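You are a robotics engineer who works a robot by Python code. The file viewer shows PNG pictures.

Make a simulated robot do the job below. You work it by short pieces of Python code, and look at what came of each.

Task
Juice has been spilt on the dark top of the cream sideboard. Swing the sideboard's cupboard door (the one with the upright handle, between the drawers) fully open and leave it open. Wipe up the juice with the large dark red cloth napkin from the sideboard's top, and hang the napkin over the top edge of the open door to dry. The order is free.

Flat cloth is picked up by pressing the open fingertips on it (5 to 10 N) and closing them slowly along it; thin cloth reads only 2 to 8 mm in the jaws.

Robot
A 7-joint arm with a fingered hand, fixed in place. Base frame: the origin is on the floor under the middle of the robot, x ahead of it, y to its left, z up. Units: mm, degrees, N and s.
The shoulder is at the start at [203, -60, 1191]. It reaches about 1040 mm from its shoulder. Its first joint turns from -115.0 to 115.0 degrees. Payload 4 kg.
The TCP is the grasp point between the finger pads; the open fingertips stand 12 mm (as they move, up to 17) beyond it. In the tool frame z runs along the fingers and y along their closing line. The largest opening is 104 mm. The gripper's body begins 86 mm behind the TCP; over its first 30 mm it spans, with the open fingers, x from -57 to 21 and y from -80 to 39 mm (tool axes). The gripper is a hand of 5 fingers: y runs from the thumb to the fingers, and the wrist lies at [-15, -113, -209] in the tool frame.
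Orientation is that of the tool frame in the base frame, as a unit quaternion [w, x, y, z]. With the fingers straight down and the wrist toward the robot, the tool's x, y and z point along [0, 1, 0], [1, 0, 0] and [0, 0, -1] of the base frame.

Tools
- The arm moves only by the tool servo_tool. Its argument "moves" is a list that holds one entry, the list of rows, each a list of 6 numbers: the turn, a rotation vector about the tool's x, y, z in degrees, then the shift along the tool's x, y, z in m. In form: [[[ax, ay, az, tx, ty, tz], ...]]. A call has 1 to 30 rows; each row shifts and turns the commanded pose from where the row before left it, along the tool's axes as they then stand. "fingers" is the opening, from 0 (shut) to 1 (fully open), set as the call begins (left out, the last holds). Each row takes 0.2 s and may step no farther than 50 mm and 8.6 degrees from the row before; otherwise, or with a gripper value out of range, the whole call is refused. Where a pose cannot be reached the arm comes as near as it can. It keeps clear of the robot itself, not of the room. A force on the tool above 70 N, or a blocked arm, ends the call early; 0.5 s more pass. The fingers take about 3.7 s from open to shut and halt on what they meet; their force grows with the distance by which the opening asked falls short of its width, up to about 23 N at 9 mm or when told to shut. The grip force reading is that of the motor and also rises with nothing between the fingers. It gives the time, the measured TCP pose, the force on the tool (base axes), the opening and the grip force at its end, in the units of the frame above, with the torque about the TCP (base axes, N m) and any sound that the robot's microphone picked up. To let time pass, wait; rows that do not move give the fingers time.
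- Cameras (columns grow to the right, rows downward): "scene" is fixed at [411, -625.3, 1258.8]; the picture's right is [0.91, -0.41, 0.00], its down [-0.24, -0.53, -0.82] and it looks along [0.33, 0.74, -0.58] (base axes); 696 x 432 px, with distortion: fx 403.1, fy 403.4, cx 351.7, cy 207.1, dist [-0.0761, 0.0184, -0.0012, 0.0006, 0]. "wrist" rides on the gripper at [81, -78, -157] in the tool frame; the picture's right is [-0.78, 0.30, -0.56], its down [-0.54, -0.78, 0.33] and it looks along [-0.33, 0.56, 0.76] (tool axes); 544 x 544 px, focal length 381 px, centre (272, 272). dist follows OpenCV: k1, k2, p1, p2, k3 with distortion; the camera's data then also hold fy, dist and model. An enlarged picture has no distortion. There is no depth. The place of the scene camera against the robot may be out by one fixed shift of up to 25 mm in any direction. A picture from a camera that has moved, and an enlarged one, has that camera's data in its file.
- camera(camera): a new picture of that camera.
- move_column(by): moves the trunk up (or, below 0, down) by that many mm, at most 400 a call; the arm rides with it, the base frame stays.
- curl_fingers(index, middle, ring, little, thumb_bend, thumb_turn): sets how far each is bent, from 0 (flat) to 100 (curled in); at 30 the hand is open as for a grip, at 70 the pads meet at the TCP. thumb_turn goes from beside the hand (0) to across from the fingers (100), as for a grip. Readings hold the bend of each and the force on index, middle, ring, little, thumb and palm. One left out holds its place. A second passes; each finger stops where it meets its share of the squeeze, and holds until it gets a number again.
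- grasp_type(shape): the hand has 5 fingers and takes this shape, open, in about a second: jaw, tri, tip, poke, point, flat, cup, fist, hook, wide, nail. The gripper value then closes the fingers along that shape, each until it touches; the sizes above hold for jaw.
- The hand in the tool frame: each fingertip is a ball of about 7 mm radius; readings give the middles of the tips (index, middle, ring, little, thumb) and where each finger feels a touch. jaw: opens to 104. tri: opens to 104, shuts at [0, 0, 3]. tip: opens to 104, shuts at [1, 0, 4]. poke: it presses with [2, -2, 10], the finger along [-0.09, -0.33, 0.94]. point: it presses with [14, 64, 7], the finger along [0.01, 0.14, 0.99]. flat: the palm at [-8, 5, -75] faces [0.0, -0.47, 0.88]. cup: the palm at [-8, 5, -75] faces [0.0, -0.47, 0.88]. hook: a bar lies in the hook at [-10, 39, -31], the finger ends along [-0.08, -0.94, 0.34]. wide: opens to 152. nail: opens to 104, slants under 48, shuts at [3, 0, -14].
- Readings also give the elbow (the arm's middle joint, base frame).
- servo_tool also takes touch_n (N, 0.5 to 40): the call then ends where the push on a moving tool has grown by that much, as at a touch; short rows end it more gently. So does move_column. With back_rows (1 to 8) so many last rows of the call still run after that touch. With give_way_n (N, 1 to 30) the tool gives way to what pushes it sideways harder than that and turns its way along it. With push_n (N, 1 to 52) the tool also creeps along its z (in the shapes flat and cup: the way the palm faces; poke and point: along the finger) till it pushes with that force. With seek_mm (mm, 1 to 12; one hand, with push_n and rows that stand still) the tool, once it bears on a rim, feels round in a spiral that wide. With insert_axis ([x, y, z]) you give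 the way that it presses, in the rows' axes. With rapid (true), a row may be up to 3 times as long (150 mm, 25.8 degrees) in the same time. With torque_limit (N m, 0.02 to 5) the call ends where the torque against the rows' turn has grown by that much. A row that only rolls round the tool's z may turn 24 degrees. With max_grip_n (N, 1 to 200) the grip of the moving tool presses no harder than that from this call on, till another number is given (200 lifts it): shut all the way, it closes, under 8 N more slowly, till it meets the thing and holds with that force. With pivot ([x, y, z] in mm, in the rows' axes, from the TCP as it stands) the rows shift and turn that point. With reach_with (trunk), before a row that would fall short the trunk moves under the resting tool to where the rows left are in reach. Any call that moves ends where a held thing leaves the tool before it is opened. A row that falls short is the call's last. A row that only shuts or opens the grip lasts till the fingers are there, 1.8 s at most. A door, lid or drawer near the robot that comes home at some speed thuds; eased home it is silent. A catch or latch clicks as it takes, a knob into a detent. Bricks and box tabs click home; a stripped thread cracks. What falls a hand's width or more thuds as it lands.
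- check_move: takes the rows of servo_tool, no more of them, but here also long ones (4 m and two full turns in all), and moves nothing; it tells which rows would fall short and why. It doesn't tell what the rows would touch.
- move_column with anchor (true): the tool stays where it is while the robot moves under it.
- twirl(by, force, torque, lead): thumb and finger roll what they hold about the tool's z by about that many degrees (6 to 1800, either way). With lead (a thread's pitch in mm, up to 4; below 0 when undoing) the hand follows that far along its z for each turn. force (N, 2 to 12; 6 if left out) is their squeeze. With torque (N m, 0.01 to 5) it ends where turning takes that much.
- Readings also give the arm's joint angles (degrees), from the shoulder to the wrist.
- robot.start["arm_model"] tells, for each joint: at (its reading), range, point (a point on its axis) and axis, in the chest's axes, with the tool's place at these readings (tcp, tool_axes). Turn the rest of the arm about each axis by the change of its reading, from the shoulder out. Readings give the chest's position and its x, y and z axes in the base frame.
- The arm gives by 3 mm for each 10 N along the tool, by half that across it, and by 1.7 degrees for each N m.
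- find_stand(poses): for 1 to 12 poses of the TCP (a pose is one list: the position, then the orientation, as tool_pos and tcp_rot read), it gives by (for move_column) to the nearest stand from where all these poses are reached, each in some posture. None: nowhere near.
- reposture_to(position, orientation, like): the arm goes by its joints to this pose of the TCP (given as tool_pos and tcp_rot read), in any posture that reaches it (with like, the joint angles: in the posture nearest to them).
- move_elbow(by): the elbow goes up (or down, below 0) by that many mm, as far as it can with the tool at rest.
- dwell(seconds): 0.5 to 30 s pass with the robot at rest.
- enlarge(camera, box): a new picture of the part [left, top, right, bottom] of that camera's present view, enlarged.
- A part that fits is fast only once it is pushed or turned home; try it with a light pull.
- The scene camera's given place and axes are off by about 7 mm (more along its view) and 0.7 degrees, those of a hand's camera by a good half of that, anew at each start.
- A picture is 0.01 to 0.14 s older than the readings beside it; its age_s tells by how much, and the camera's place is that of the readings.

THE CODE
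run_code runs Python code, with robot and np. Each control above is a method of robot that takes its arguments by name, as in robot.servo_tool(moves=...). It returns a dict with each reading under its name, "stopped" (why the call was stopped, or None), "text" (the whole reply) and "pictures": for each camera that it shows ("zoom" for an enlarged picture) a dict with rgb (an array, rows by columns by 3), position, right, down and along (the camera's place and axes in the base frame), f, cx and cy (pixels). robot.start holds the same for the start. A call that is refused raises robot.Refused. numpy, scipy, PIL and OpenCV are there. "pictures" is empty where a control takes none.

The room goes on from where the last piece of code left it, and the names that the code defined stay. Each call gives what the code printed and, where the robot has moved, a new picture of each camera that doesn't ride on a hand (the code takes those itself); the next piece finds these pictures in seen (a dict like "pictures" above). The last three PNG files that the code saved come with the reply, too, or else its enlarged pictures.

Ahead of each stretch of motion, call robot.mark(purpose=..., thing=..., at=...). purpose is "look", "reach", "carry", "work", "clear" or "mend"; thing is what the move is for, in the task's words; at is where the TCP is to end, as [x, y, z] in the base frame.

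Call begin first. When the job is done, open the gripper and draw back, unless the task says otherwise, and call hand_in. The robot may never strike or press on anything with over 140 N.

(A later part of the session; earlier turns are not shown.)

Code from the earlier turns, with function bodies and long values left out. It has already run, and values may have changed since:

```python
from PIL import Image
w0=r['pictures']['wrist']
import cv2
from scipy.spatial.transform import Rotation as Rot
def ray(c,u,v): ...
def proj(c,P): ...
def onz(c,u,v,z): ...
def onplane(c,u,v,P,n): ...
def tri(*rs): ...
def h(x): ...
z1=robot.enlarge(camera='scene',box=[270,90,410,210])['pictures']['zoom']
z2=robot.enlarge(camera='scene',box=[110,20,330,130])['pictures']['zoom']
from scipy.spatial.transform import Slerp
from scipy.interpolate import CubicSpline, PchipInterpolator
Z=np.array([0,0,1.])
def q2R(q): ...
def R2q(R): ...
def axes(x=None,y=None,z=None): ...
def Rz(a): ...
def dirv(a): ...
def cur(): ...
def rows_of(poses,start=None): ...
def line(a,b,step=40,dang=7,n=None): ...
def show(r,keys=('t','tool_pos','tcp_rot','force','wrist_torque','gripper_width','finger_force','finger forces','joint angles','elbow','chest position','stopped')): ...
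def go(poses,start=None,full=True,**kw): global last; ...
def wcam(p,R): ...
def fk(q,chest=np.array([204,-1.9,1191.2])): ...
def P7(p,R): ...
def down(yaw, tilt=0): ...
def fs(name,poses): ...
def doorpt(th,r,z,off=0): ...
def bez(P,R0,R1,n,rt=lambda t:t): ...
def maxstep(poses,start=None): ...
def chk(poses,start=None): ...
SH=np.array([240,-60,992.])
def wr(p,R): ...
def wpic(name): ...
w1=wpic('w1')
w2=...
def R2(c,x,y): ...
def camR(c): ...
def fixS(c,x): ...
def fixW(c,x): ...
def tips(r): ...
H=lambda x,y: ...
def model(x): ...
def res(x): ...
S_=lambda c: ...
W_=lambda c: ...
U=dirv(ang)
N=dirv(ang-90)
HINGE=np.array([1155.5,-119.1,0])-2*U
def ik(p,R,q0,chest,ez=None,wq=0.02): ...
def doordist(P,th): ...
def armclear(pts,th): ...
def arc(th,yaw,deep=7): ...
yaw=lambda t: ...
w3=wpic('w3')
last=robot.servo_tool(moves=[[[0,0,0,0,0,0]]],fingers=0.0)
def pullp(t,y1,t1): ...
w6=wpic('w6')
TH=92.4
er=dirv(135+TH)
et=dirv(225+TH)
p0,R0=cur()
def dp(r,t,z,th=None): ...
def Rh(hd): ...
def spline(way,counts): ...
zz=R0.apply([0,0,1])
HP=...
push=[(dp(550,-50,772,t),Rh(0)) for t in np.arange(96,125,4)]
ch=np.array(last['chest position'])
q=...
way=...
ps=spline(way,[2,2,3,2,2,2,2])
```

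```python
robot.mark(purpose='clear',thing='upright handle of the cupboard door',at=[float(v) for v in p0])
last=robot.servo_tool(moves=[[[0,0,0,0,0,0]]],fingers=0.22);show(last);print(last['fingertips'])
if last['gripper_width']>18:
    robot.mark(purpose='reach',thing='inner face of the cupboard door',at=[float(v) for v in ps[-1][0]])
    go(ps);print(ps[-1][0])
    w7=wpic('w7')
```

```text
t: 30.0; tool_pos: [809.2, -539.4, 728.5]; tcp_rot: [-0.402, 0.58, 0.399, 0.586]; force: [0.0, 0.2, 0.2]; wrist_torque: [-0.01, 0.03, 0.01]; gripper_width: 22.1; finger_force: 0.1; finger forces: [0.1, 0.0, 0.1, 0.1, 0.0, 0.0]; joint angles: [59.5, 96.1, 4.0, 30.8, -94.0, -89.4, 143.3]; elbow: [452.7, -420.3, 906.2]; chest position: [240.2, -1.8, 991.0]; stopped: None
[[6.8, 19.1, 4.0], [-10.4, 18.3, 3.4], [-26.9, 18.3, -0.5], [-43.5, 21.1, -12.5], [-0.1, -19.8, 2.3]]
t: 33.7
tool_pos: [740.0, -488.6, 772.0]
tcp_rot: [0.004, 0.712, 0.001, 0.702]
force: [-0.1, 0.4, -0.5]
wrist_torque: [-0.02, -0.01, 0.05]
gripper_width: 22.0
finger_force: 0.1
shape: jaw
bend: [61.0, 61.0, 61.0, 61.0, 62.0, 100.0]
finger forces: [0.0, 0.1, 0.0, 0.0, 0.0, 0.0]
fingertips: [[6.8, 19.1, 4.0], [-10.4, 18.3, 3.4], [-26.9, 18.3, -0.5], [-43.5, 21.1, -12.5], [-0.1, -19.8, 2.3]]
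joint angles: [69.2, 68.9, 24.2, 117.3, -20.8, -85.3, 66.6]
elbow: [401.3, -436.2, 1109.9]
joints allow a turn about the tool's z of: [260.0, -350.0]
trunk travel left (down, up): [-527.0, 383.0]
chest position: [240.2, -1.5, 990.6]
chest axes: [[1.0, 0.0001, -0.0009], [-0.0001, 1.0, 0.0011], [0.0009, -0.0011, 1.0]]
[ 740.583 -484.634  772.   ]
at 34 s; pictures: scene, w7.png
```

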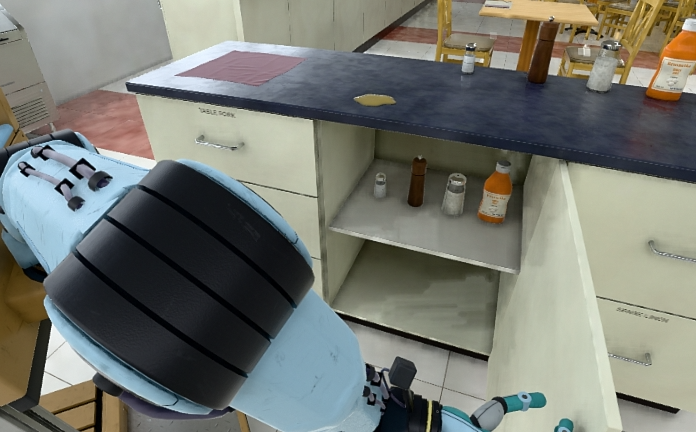

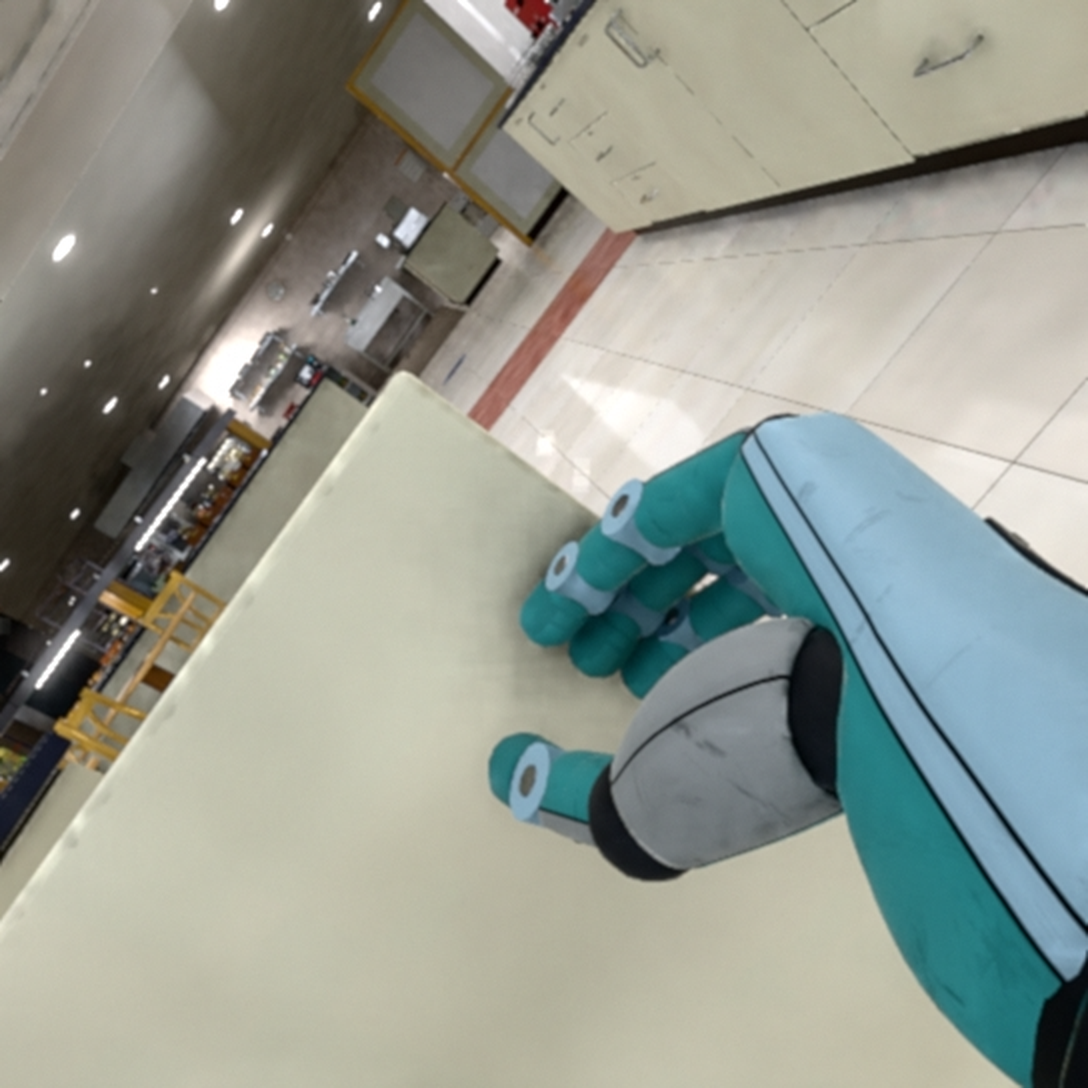

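```python
print(onplane(W_(w7),h(402),h(371),dp(0,-19,0),et), (onplane(W_(w7),h(402),h(371),dp(0,-19,0),et)-HINGE)@er)
push=[(dp(552-min(12,2*i),-54,772,t),Rh(0)) for i,t in enumerate(np.arange(93.4,123,1.0))]
robot.mark(purpose='work',thing='cupboard door',at=[float(v) for v in dp(540,-45,772,110)])
go(push,touch_n=8)
w8=wpic('w8')
```

```text
[ 737.885 -542.231  843.392] 594.2228897856253
t: 38.2
tool_pos: [811.4, -537.6, 772.2]
tcp_rot: [0.002, 0.707, -0.002, 0.707]
force: [-2.5, 1.8, -0.7]
wrist_torque: [0.04, 0.03, -0.08]
gripper_width: 23.0
finger_force: 0.1
shape: jaw
bend: [61.0, 62.0, 61.0, 61.0, 61.0, 100.0]
finger forces: [0.3, 3.3, 0.0, 0.0, 0.0, 0.0]
fingertips: [[6.8, 19.1, 4.0], [-11.0, 17.0, 3.8], [-26.9, 18.3, -0.5], [-43.5, 21.1, -12.5], [-0.1, -19.8, 2.3]]
touch: [[5.4, 19.2, 12.6], [-11.4, 36.1, 0.6], -, -, -]
joint angles: [65.8, 71.3, 25.9, 102.9, -18.5, -74.9, 69.2]
elbow: [425.4, -431.0, 1093.4]
joints allow a turn about the tool's z of: [230.0, -350.0]
trunk travel left (down, up): [-526.0, 384.0]
chest position: [240.1, -1.5, 990.6]
chest axes: [[1.0, 0.0001, -0.0009], [-0.0001, 1.0, 0.0011], [0.0009, -0.0011, 1.0]]
stopped in row 11: the force on the tool changed by as much as was asked; the commanded pose now lies on the row's line, as far along as the tool got
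at 38 s; pictures: scene, w8.png
```

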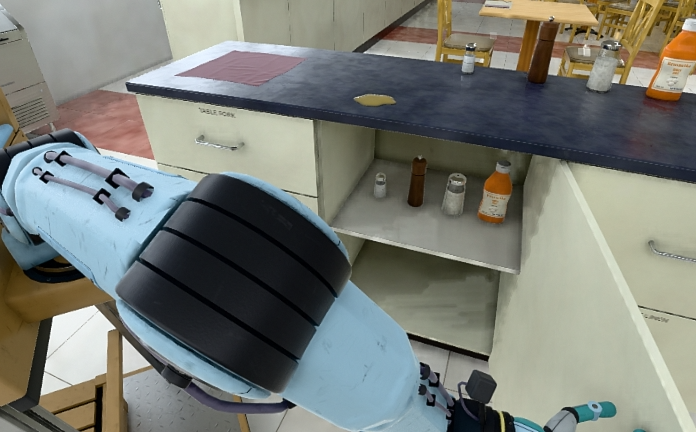

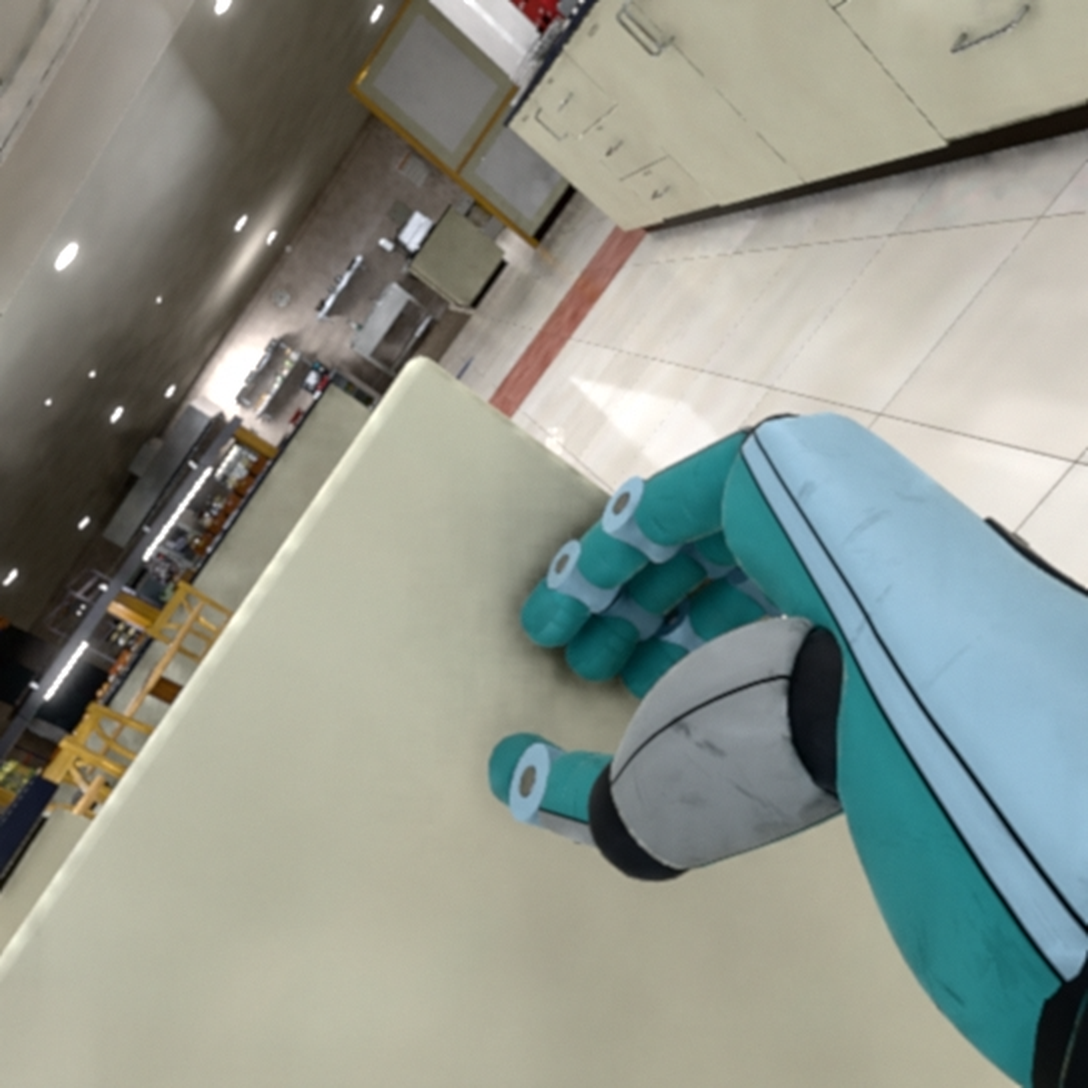

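```python
sc3=seen['scene'];TH=100.0;er=dirv(135+TH);et=dirv(225+TH)
print(tri(R2(W_(w0),780,66),R2(W_(w6),499,18)),tri(R2(W_(w0),767,80),R2(W_(w6),515,36)))
O=np.array([1155.5,-119.1,0])
def uv(P): return np.array([(P-O)@U,-(P-O)@N,P[2]])
def UV(a,b,z): return O+a*U-b*N+z*Z
# front top edge as 2D point (depth,z)
def r2d(c,u,v):
    o,d=ray(c,u,v);o=uv(o)[1:];d=np.array([-d@N,d[2]]);return o,d/np.linalg.norm(d)
rs=[r2d(W_(w1),*H(0,361)),r2d(W_(w2),*H(0,527)),r2d(W_(w3),*H(0,336)),r2d(W_(w6),*H(499,18)),r2d(S_(z2),57,240),r2d(S_(z1),200,64)]
A=np.zeros((2,2));b=np.zeros(2)
for o,d in rs: M=np.eye(2)-np.outer(d,d);A+=M;b+=M@o
E=np.linalg.solve(A,b);print(E,[round(float((E-o)[0]*d[1]-(E-o)[1]*d[0]),1) for o,d in rs])
zn=robot.enlarge(camera='scene',box=[165,25,315,110])['pictures']['zoom']
zj=robot.enlarge(camera='scene',box=[318,62,434,134])['pictures']['zoom']
for p in [(211,222),(478,258),(628,173),(400,146)]: P=onz(S_(z2),*p,E[1]+1);print('napkin',P,uv(P))
for p in [(398,35),(552,44),(450,16),(478,59)]: P=onz(S_(z1),*p,E[1]+1);print('spill',P,uv(P))
for p in [(57,240),(380,115)]: print(uv(onz(S_(z2),*p,E[1])))
for p in [(468,72),(537,80),(598,89),(662,96)]: print('thing',uv(onz(S_(sc3),*p,E[1])))
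```

```text
(array([1588.633, -558.913,  873.09 ]), [0.8, 0.8]) (array([1586.383, -558.16 ,  852.193]), [0.2, 0.2])
[ -9.628 876.373] [0.4, 2.0, 0.3, -3.1, 1.6, -1.0]
napkin [428.925 734.106 877.373] [-1117.073    89.542   877.373]
napkin [644.954 521.271 877.373] [-813.821   91.801  877.373]
napkin [867.082 732.281 877.373] [-805.96   398.074  877.373]
napkin [657.788 950.386 877.373] [-1108.176   404.305   877.373]
spill [844.848 313.555 877.373] [-525.597   86.269  877.373]
spill [937.801 252.804 877.373] [-416.912  109.039  877.373]
spill [896.612 333.056 877.373] [-502.784  136.661  877.373]
spill [876.426 249.137 877.373] [-457.718   63.048  877.373]
[-1218.436    -5.585   876.373]
[-1222.522   529.223   876.373]
thing [-274.506  445.522  876.373]
thing [-67.178 451.816 876.373]
thing [104.529 441.976 876.373]
thing [279.518 458.641 876.373]
at 38 s; pictures: 083_zoom.png, 084_zoom.png
```

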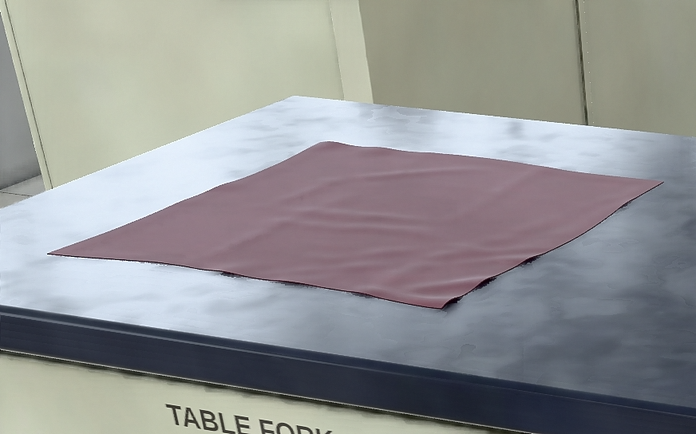

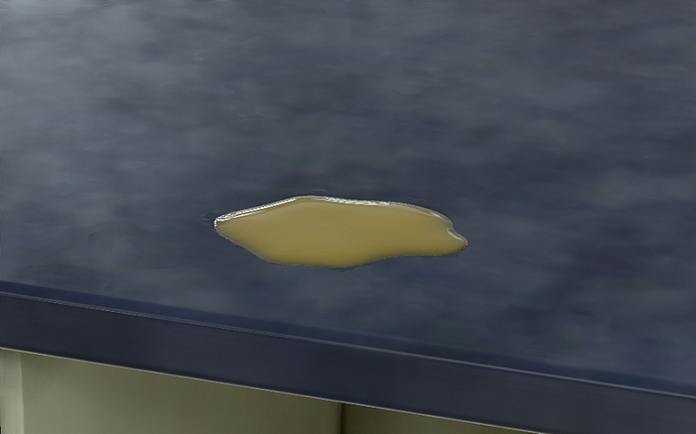

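```python
ZT=876.0
p0,R0=cur()
G=UV(-955,172,ZT+12);RG=down(45)
print(G,np.degrees((R0.inv()*RG).magnitude()))
ps=bez([p0,p0-90*et+90*Z,[800,-100,1120],[680,480,1080],UV(-945,150,ZT+115)],R0,RG,30)
# ease off the door
print(maxstep(ps))
HPo=np.array([[6,59,3,8],[-28,59,0,8],[-43,57,-19,8],[0,-60,2,8],[0,-55,-30,10],[0,-45,-60,14],[10,65,-40,10],[-50,55,-50,10],[-45,10,-90,16],[81,-78,-157,30],[-15,-113,-209,60],[-15,-60,-140,45]])
def topdist(P):
    v=uv(P);return np.linalg.norm(v-np.clip(v,[-1222,-10,0],[620,530,ZT]))
ch=np.array(last['chest position']);q=np.array(last['joint angles'])
for p,R in ps:
    q,e,pts=ik(p,R,q,ch)
    print(p.round(0),round(min(doordist(p+R.apply(v[:3]),TH)-v[3] for v in HPo)),round(min(topdist(p+R.apply(v[:3]))-v[3] for v in HPo)),q.round(0),round(e,1),pts[3].round(0),proj(wcam(p,R),UV(-472,100,ZT)).round(0))
print(chk(ps),chk([ps[10],ps[20],ps[-1],(G,RG)]))
c=wcam(*ps[-1]);print([proj(c,UV(a,b,ZT)).round(0) for a,b in[(-1117,90),(-814,92),(-806,398),(-1108,404)]])
```

```text
[601.835 677.809 888.   ] 148.82033029501744
(np.float64(5.0), np.float64(43.1))
[ 794. -513.  802.] 2 474 [ 67.  67.  25. 109. -21. -76.  68.] 0.0 [ 415. -424. 1127.] [ 1122. -1037.]
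[ 785. -481.  830.] 25 461 [ 67.  62.  25. 115. -23. -78.  65.] 0.0 [ 410. -413. 1159.] [ 1601. -1550.]
[ 779. -446.  855.] 48 444 [ 66.  58.  24. 121. -25. -79.  63.] 0.0 [ 408. -398. 1188.] [ 2755. -2776.]
[ 775. -410.  877.] 72 425 [ 65.  53.  25. 125. -26. -80.  60.] 0.0 [ 407. -382. 1215.] [ 10330. -10843.]
[ 771. -372.  898.] 101 405 [ 64.  49.  25. 130. -26. -80.  57.] 0.0 [ 407. -362. 1240.] [-5442.  5975.]
[ 768. -334.  917.] 130 385 [ 62.  45.  25. 134. -27. -80.  54.] 0.0 [ 406. -341. 1265.] [-2040.  2362.]
[ 765. -295.  935.] 160 364 [ 60.  41.  26. 138. -27. -80.  52.] 0.0 [ 405. -317. 1287.] [-1193.  1474.]
[ 762. -255.  951.] 190 345 [ 58.  37.  27. 141. -26. -79.  49.] 0.0 [ 403. -292. 1309.] [-798. 1071.]
[ 759. -214.  966.] 220 325 [ 56.  33.  29. 144. -25. -77.  47.] 0.0 [ 399. -264. 1330.] [-565.  841.]
[ 756. -173.  979.] 249 306 [ 54.  28.  31. 146. -23. -75.  45.] 0.0 [ 392. -234. 1349.] [-406.  693.]
[ 752. -132.  991.] 278 288 [ 50.  24.  32. 147. -22. -71.  44.] 6.5 [ 384. -202. 1366.] [-288.  590.]
[ 748.  -91. 1002.] 307 271 [ 46.  19.  32. 147. -21. -66.  44.] 13.2 [ 372. -168. 1381.] [-194.  516.]
[ 744.  -49. 1012.] 335 254 [ 41.  14.  33. 147. -19. -60.  44.] 16.1 [ 355. -134. 1394.] [-117.  461.]
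[ 740.   -7. 1021.] 363 238 [ 37.  10.  34. 147. -15. -55.  42.] 15.0 [ 337. -105. 1403.] [-51. 420.]
[ 735.   35. 1028.] 391 222 [ 32.   7.  36. 147. -11. -51.  39.] 9.8 [ 320.  -83. 1409.] [  8. 390.]
[ 729.   77. 1035.] 419 208 [ 28.   4.  39. 147.  -5. -48.  35.] 1.1 [ 306.  -68. 1412.] [ 61. 368.]
[ 724.  120. 1040.] 448 195 [ 24.   3.  41. 145.  -0. -42.  31.] 0.0 [ 296.  -57. 1413.] [109. 353.]
[ 717.  162. 1044.] 476 183 [ 21.   2.  44. 142.   5. -37.  24.] 0.0 [ 291.  -50. 1414.] [155. 344.]
[ 711.  205. 1047.] 504 172 [ 17.   3.  46. 138.  13. -32.  16.] 0.0 [ 294.  -47. 1413.] [197. 340.]
[ 704.  247. 1049.] 534 162 [ 11.   5.  47. 134.  23. -28.   4.] 0.0 [ 304.  -43. 1412.] [238. 342.]
[ 696.  289. 1050.] 566 155 [  4.   7.  45. 130.  36. -24. -11.] 0.0 [ 319.  -37. 1409.] [276. 349.]
[ 688.  332. 1050.] 600 148 [ -4.  10.  42. 125.  51. -23. -28.] 0.0 [ 337.  -26. 1404.] [313. 360.]
[ 679.  374. 1048.] 636 144 [-11.  13.  40. 119.  66. -22. -46.] 0.0 [ 356.  -11. 1398.] [347. 376.]
[ 670.  416. 1046.] 672 141 [-16.  17.  41. 113.  81. -24. -63.] 0.0 [ 379.    6. 1388.] [381. 396.]
[ 659.  458. 1041.] 710 139 [-19.  22.  44. 107.  92. -28. -79.] 0.0 [ 406.   25. 1373.] [412. 421.]
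[ 648.  499. 1036.] 749 136 [-22.  28.  47. 100.  99. -33. -91.] 0.0 [ 434.   49. 1354.] [441. 451.]
[ 637.  540. 1028.] 788 132 [ -26.   34.   49.   92.  104.  -39. -100.] 0.0 [ 458.   78. 1330.] [469. 485.]
[ 624.  580. 1019.] 829 126 [ -30.   40.   50.   84.  107.  -44. -109.] 0.0 [ 474.  112. 1302.] [494. 523.]
[ 609.  618. 1007.] 869 117 [ -35.   46.   51.   75.  109.  -50. -118.] 0.0 [ 483.  150. 1270.] [518. 566.]
[593. 655. 991.] 909 104 [ -41.   52.   52.   65.  111.  -55. -126.] 0.0 [ 482.  190. 1235.] [541. 613.]
would fall short: row 11, 12, 13, 14 (row 11: joint 4 at its end (1 is at the shoulder); short by 37.0 mm and 4.0 degrees; another posture of the arm reaches the last pose; with reach_with the robot looks for a place from which the rows are in reach) would fall short: row 1, 2, 3, 4 (row 1: joint 4 at its end (1 is at the shoulder); short by 36.0 mm and 4.0 degrees; another posture of the arm reaches the last pose; with reach_with the robot looks for a place from which the rows are in reach)
[array([-170.,  329.]), array([298., 520.]), array([368., 235.]), array([150.,  51.])]
at 38 s; pictures: scene
```

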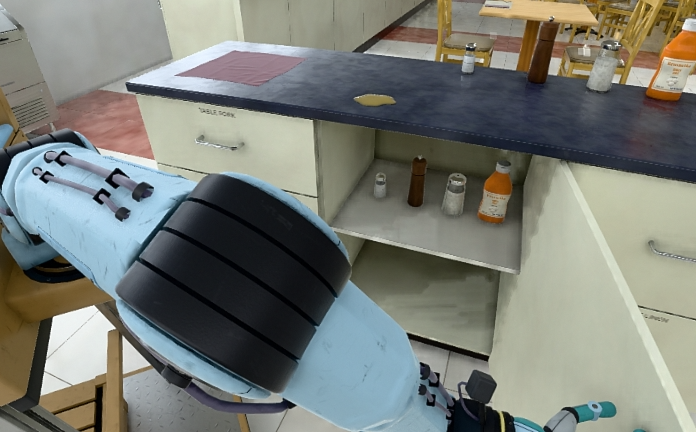

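```python
ps=bez([p0,p0-70*et+90*Z,[930,-100,1070],[720,480,1060],UV(-948,160,ZT+100)],R0,RG,30)
print(maxstep(ps),min(np.linalg.norm(wr(*p)-SH) for p in ps),min(topdist(p+R.apply(v[:3]))-v[3] for v in HPo for p,R in ps),[round(min(doordist(p+R.apply(v[:3]),TH)-v[3] for v in HP)) for p,R in ps[:4]])
c=chk(ps);print(c)
c2=chk(ps[1::2]+[(G,RG)]);print(c2)
if c.startswith('every') and c2.startswith('every'):
    robot.mark(purpose='reach',thing='dark red cloth napkin',at=[float(v) for v in G])
    go(ps,fingers=1.0);print(ps[-1][0])
    w9=wpic('w9')
```

```text
(np.float64(5.0), np.float64(43.4)) 342.4535287653427 89.0 [20, 39, 59, 78]
every row is in reach
every row is in reach
t: 45.5
tool_pos: [592.3, 664.0, 975.1]
tcp_rot: [0.001, 0.381, 0.925, -0.003]
force: [0.6, 0.6, -0.2]
wrist_torque: [-0.01, 0.02, 0.01]
gripper_width: 97.1
finger_force: 0.0
shape: jaw
bend: [31.0, 30.0, 30.0, 31.0, 34.0, 97.0]
finger forces: [0.1, 0.1, 0.1, 0.0, 0.0, 0.1]
fingertips: [[5.4, 57.6, 3.3], [-10.7, 59.2, 3.3], [-27.6, 60.7, 0.8], [-43.0, 56.0, -17.8], [0.2, -59.9, 1.3]]
joint angles: [-44.8, 50.5, 43.7, 64.3, 117.3, -50.9, -127.2]
elbow: [462.6, 204.5, 1237.8]
joints allow a turn about the tool's z of: [60.0, -30.0]
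trunk travel left (down, up): [-526.0, 384.0]
chest position: [240.0, 0.6, 990.4]
chest axes: [[1.0, 0.0001, -0.001], [-0.0001, 1.0, -0.0008], [0.001, 0.0008, 1.0]]
[598.3   664.374 976.   ]
at 46 s; pictures: scene, w9.png
```

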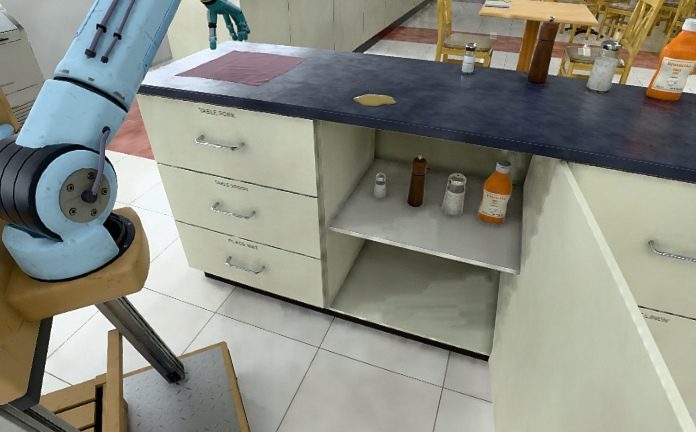

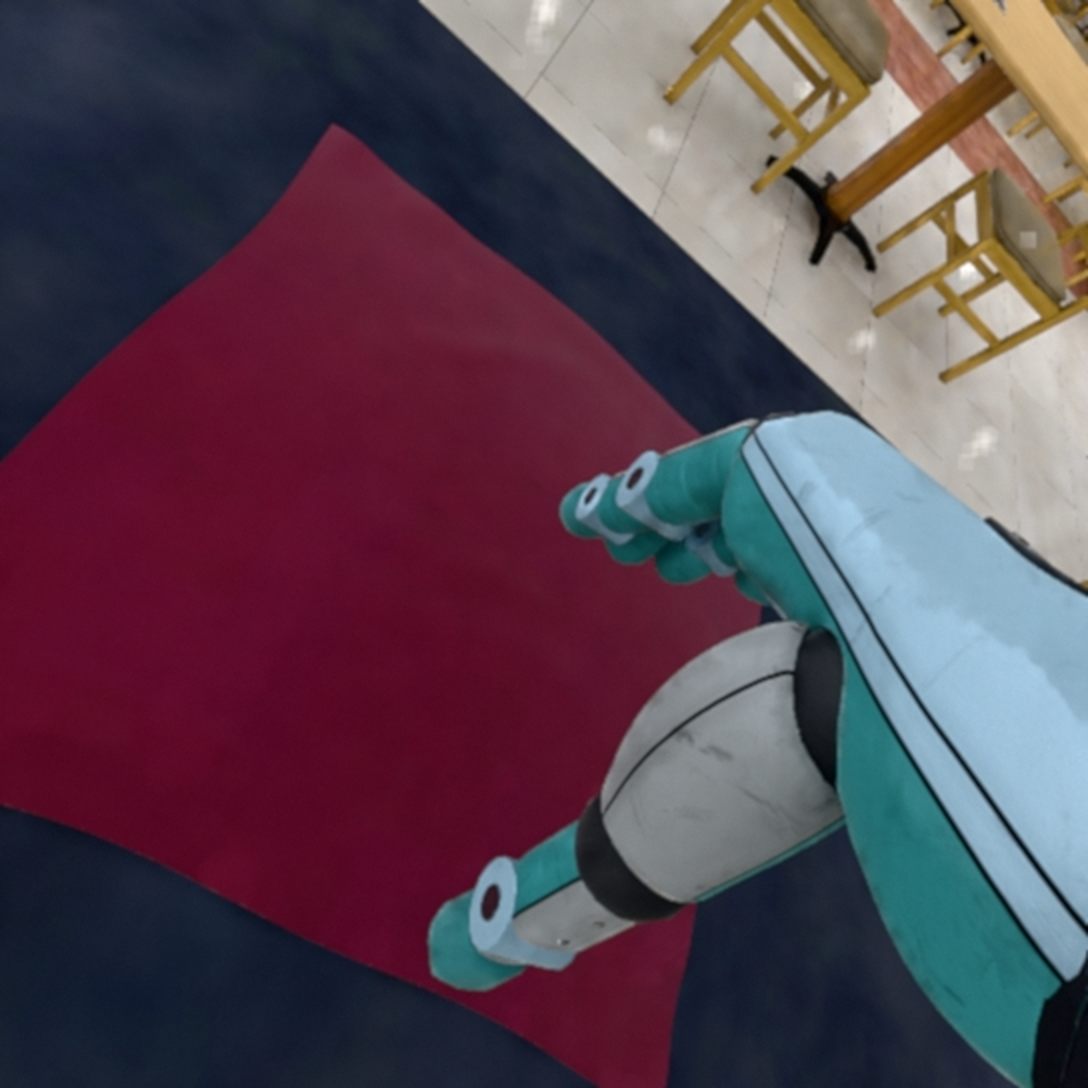

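```python
for p in [(333,124),(0,462),(590,328),(0,803),(240,904),(420,987),(595,1087),(668,1087),(695,905),(761,610)]:
    print(p,uv(onz(W_(w9),*H(*p),ZT+2)))
print(uv(onz(W_(w9),*H(600,165),ZT)))
print(tri(R2(W_(w9),333,124),ray(S_(zn),322,142)))
print(uv(cur()[0]))
```

```text
(333, 124) [-1099.523   389.457   878.   ]
(0, 462) [-1100.285   172.634   878.   ]
(590, 328) [-946.07   395.719  878.   ]
(0, 803) [-1044.36     91.671   878.   ]
(240, 904) [-974.541   91.712  878.   ]
(420, 987) [-909.748   89.899  878.   ]
(595, 1087) [-832.442   82.459  878.   ]
(668, 1087) [-799.551   90.967  878.   ]
(695, 905) [-802.681  154.68   878.   ]
(761, 610) [-794.824  308.375  878.   ]
[-981.242  521.83   876.   ]
(array([650.956, 929.715, 882.077]), [0.3, 0.3])
[-951.978  155.493  975.1  ]
at 46 s; pictures: none, as the robot has not moved
```

```python
G=UV(-954,174,ZT+13)
robot.mark(purpose='reach',thing='dark red cloth napkin',at=[float(v) for v in G])
ps=[(UV(-953,163,ZT+75),RG),(UV(-954,170,ZT+48),RG),(UV(-954,173,ZT+32),RG),(UV(-954,174,ZT+25),RG)]
go(ps,full=False)
STILL=[0,0,0,0,0,0]
last=robot.servo_tool(moves=[[STILL]*8],push_n=7);print(last['text']);print(uv(cur()[0]))
w10=wpic('w10')
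```

```text
t: 47.6; tool_pos: [604.2, 679.0, 899.2]; tcp_rot: [0.001, 0.38, 0.925, 0.0]; force: [-0.6, -0.4, -0.1]; wrist_torque: [0.02, -0.04, 0.01]; gripper_width: 97.1; finger_force: 0.1; finger forces: [0.1, 0.0, 0.0, 0.0, 0.1, 0.0]; joint angles: [-46.7, 55.9, 39.3, 64.3, 113.7, -44.7, -123.2]; elbow: [472.1, 224.5, 1205.7]; chest position: [239.9, 2.3, 991.8]; stopped: None
t: 49.7
tool_pos: [605.8, 680.7, 890.7]
tcp_rot: [0.002, 0.381, 0.924, 0.006]
force: [-0.2, -0.9, 6.0]
mean force: [-0.24, -0.68, 3.53]
wrist_torque: [0.22, -0.36, -0.03]
gripper_width: 97.0
finger_force: 0.1
shape: jaw
bend: [31.0, 30.0, 30.0, 31.0, 34.0, 97.0]
finger forces: [0.0, 0.0, 0.1, 0.0, 0.0, 0.0]
fingertips: [[5.4, 57.6, 3.3], [-10.7, 59.2, 3.3], [-27.6, 60.7, 0.8], [-43.0, 56.0, -17.8], [0.2, -59.9, 1.3]]
joint angles: [-47.0, 56.1, 38.4, 65.2, 112.3, -43.3, -121.1]
elbow: [471.6, 226.5, 1203.3]
joints allow a turn about the tool's z of: [60.0, -30.0]
trunk travel left (down, up): [-526.0, 384.0]
chest position: [239.7, 2.0, 991.8]
chest axes: [[1.0, 0.0, -0.0007], [0.0, 1.0, -0.0006], [0.0007, 0.0006, 1.0]]
[-954.241  176.847  890.7  ]
at 50 s; pictures: scene, w10.png
```

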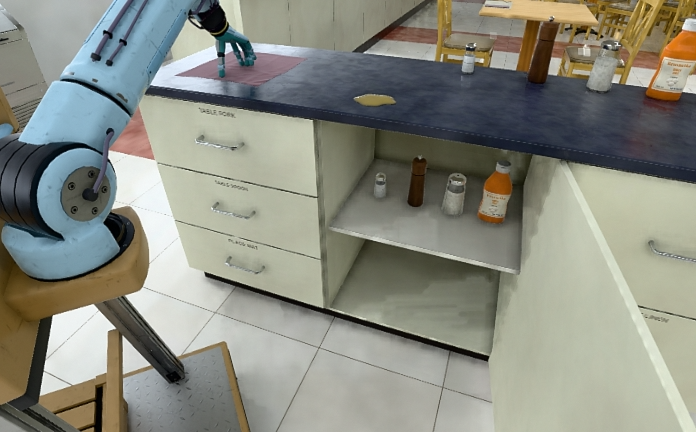

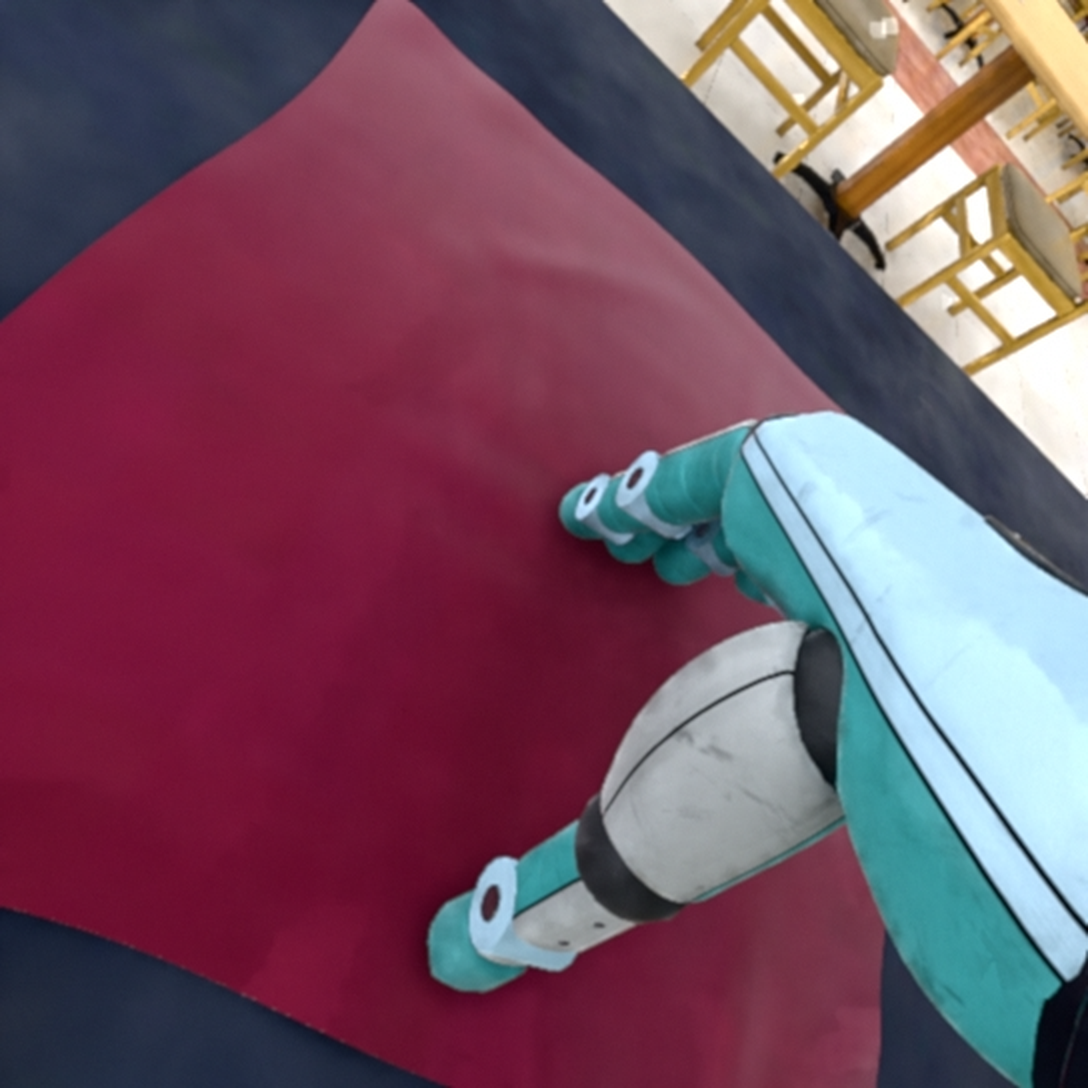

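```python
last=robot.servo_tool(moves=[[[-0.6,0,0,0,0,0],[-0.6,0,0,0,0,0],STILL,STILL]],push_n=8);show(last)
F=np.array(last['force']);T=np.array(last['wrist_torque']);off=np.array([-T[1],T[0],0])/F[2]*1000@dirv(45);print(off)
if abs(off)<40:
    last=robot.servo_tool(moves=[[STILL]*21],push_n=8,fingers=0.0);print(last['text']);print(uv(cur()[0]))
w11=wpic('w11')
```

```text
t: 53.6; tool_pos: [605.7, 680.4, 890.5]; tcp_rot: [0.004, 0.381, 0.925, 0.012]; force: [-0.2, 0.2, 8.8]; wrist_torque: [-0.09, 0.01, -0.01]; gripper_width: 95.9; finger_force: 0.1; finger forces: [0.0, 0.0, 0.0, 0.0, 0.2, 0.1]; joint angles: [-47.0, 55.7, 37.9, 66.2, 111.3, -42.3, -119.7]; elbow: [474.1, 224.5, 1205.7]; chest position: [239.7, 2.0, 991.8]; stopped: None
-8.03530433166531
t: 63.1
tool_pos: [605.4, 681.3, 893.0]
tcp_rot: [0.004, 0.381, 0.924, 0.018]
force: [-0.2, 1.5, 7.8]
mean force: [0.78, 0.87, 7.7]
wrist_torque: [0.29, -0.18, 0.01]
gripper_width: 22.7
finger_force: 23.0
shape: jaw
bend: [43.0, 74.0, 59.0, 59.0, 81.0, 100.0]
finger forces: [0.2, 0.0, 0.0, 0.0, 0.1, 0.1]
fingertips: [[5.1, 37.0, 7.9], [-9.4, -6.6, 0.6], [-27.5, 20.5, 0.7], [-43.1, 22.8, -12.1], [9.1, 15.3, -6.7]]
joint angles: [-46.9, 55.5, 38.0, 66.4, 110.8, -42.0, -119.2]
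elbow: [472.5, 226.3, 1203.4]
joints allow a turn about the tool's z of: [60.0, -30.0]
trunk travel left (down, up): [-526.0, 384.0]
chest position: [239.7, 2.1, 991.8]
chest axes: [[1.0, 0.0, -0.0008], [0.0, 1.0, -0.0007], [0.0008, 0.0007, 1.0]]
[-954.948  176.989  893.   ]
at 63 s; pictures: scene, w11.png
```

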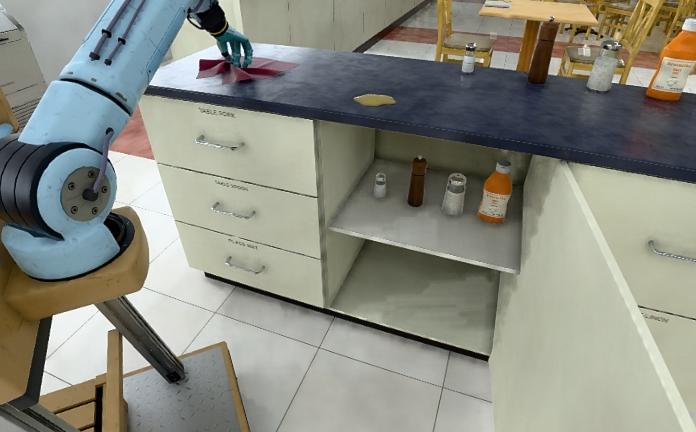

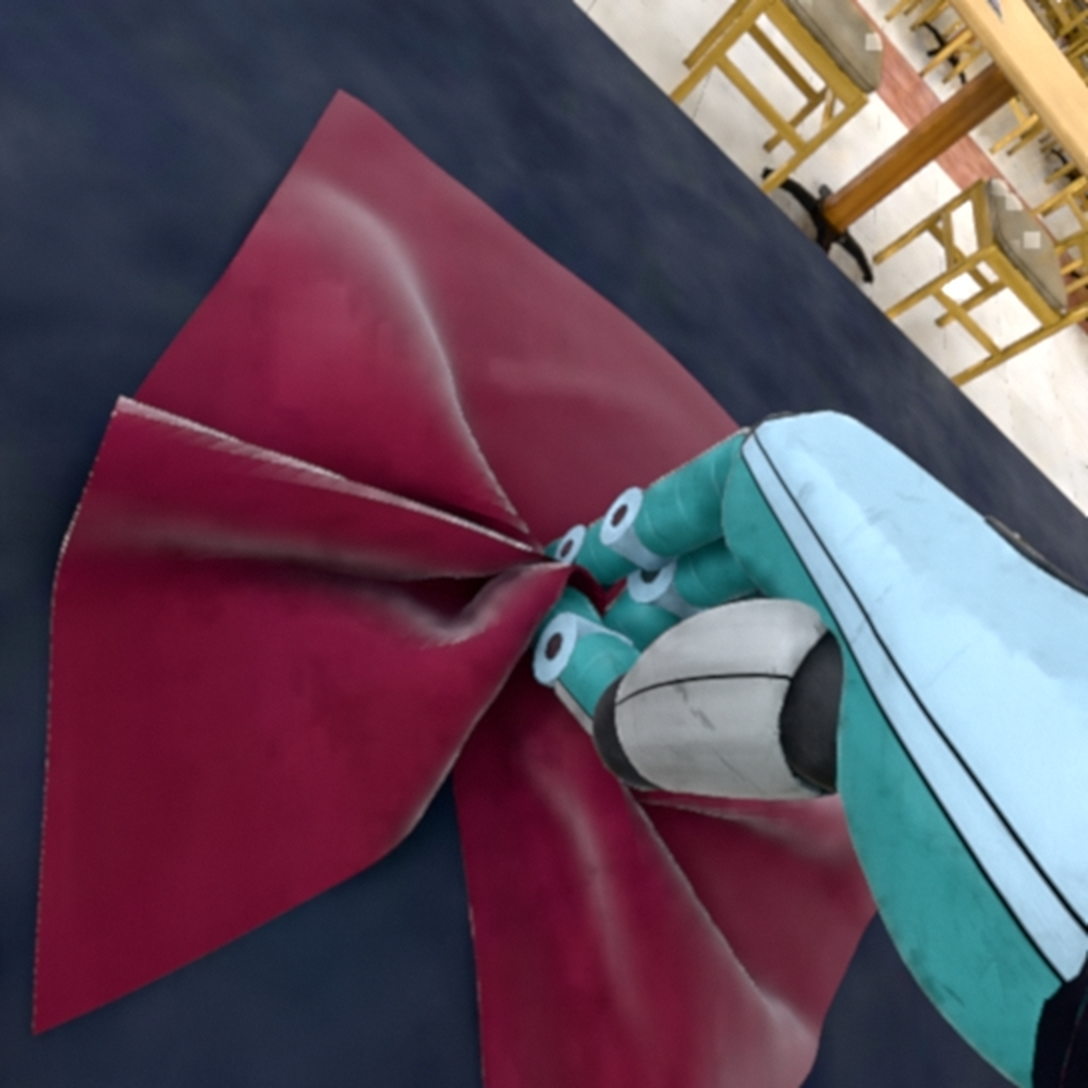

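```python
p0,R0=cur()
robot.mark(purpose='carry',thing='dark red cloth napkin',at=[float(v) for v in UV(-545,90,891)])
ps=[(p0+dz*Z+da*U,R0) for dz,da in [(1.5,0),(3,0),(4.5,0),(6,0),(8,0),(12,0),(19,2),(29,7),(41,17),(52,33),(60,52)]]
go(ps);print(uv(cur()[0]))
w12=wpic('w12')
z_=robot.enlarge(camera='scene',box=[175,0,345,106])['pictures']['zoom'];Image.fromarray(z_['rgb']).save('z12.png')
```

```text
t: 65.9
tool_pos: [641.4, 642.8, 948.3]
tcp_rot: [0.004, 0.38, 0.925, 0.013]
force: [0.3, -0.5, 1.0]
wrist_torque: [0.0, 0.05, 0.0]
gripper_width: 22.7
finger_force: 23.8
shape: jaw
bend: [44.0, 74.0, 59.0, 59.0, 81.0, 100.0]
finger forces: [0.1, 0.0, 0.0, 0.0, 0.0, 0.0]
fingertips: [[5.6, 34.6, 6.9], [-9.2, -6.7, 1.7], [-27.5, 20.5, 0.7], [-43.1, 22.8, -12.1], [9.1, 15.3, -6.7]]
joint angles: [-40.0, 51.2, 42.9, 68.0, 114.7, -44.5, -126.6]
elbow: [488.6, 185.5, 1235.0]
joints allow a turn about the tool's z of: [60.0, -30.0]
trunk travel left (down, up): [-527.0, 383.0]
chest position: [240.0, 2.3, 991.7]
chest axes: [[1.0, 0.0002, -0.001], [-0.0002, 1.0, -0.0008], [0.001, 0.0008, 1.0]]
[-902.268  175.221  948.3  ]
at 66 s; pictures: scene, w12.png, z12.png
```

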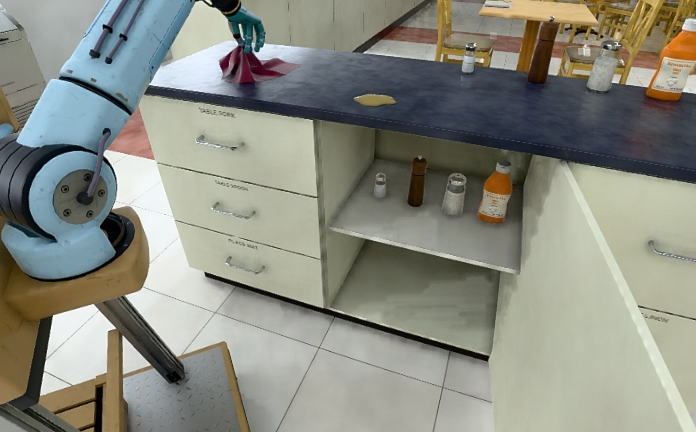

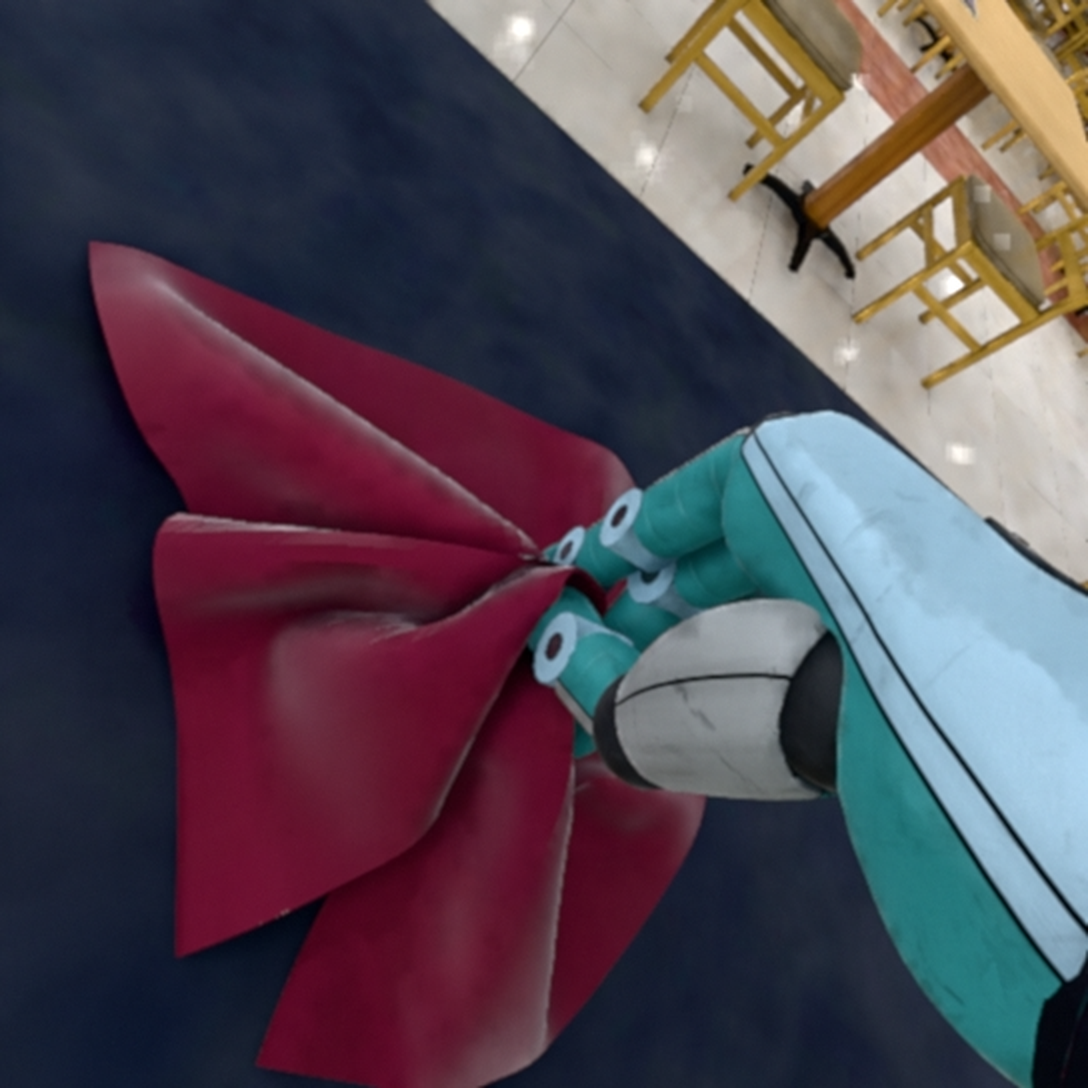

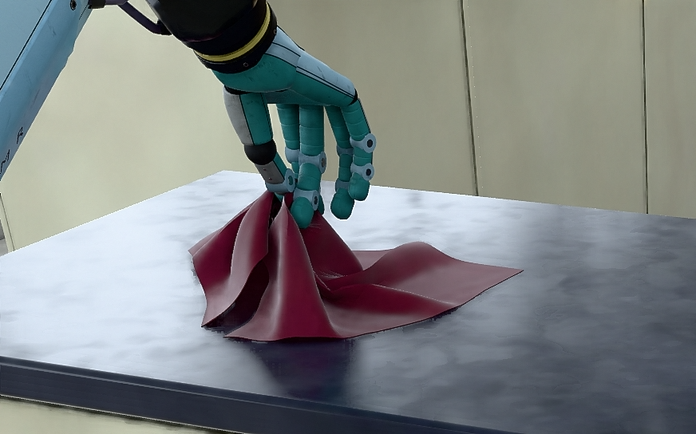

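```python
ZT=877.0
img=zj['rgb'].astype(int);m=((img[...,0]-img[...,2])>25);m[285:]=False
cs,_=cv2.findContours(m.astype(np.uint8),cv2.RETR_EXTERNAL,cv2.CHAIN_APPROX_NONE);cn=max(cs,key=len)[:,0]
SP=np.array([uv(onz(S_(zj),float(x),float(y),ZT+1)) for x,y in cn]);print(SP.min(0),SP.max(0));print(SP[::30,:2].round(0).tolist())
p0,R0=cur();RW=R0
IT=np.array([5.6,33,0])
def tipat(a,b,z): return UV(a,b,z)-RW.apply(IT)*[1,1,0]
end=tipat(-548,80,902)
ps=bez([p0,p0+120*U+25*Z,end-90*U+45*Z,end],R0,RW,13)
ps=ps[:-1]+line(ps[-2],ps[-1],n=2)
c=chk(ps+[(tipat(-390,80,892),RW),(tipat(-390,135,892),RW)]);print(maxstep(ps),c)
if c.startswith('every'):
    robot.mark(purpose='carry',thing='dark red cloth napkin',at=[float(v) for v in end])
    go(ps,full=False);print(uv(cur()[0]+RW.apply(IT)))
    w13=wpic('w13')
    z_=robot.enlarge(camera='scene',box=[260,40,430,146])['pictures']['zoom'];Image.fromarray(z_['rgb']).save('z13.png')
```

```text
[-525.733   56.501  878.   ] [-417.318  140.901  878.   ]
[[-501.0, 134.0], [-510.0, 118.0], [-519.0, 104.0], [-524.0, 86.0], [-505.0, 70.0], [-487.0, 57.0], [-474.0, 59.0], [-462.0, 61.0], [-451.0, 70.0], [-442.0, 83.0], [-430.0, 88.0], [-419.0, 96.0], [-429.0, 117.0], [-444.0, 138.0], [-458.0, 141.0], [-471.0, 136.0], [-484.0, 135.0], [-498.0, 135.0]]
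(np.float64(0.0), np.float64(30.3)) every row is in reach
t: 69.8; tool_pos: [805.1, 297.4, 902.3]; tcp_rot: [0.005, 0.382, 0.924, 0.013]; force: [0.9, 0.4, -0.2]; wrist_torque: [-0.01, -0.01, 0.02]; gripper_width: 22.7; finger_force: 23.2; finger forces: [0.0, 0.0, 0.1, 0.0, 0.0, 0.1]; joint angles: [6.2, 40.4, 48.8, 101.7, 118.9, -18.8, -146.5]; elbow: [535.3, -61.0, 1296.8]; chest position: [240.7, 0.7, 992.0]; stopped: None
[-548.071   79.694  903.208]
at 70 s; pictures: scene, w13.png, z13.png
```

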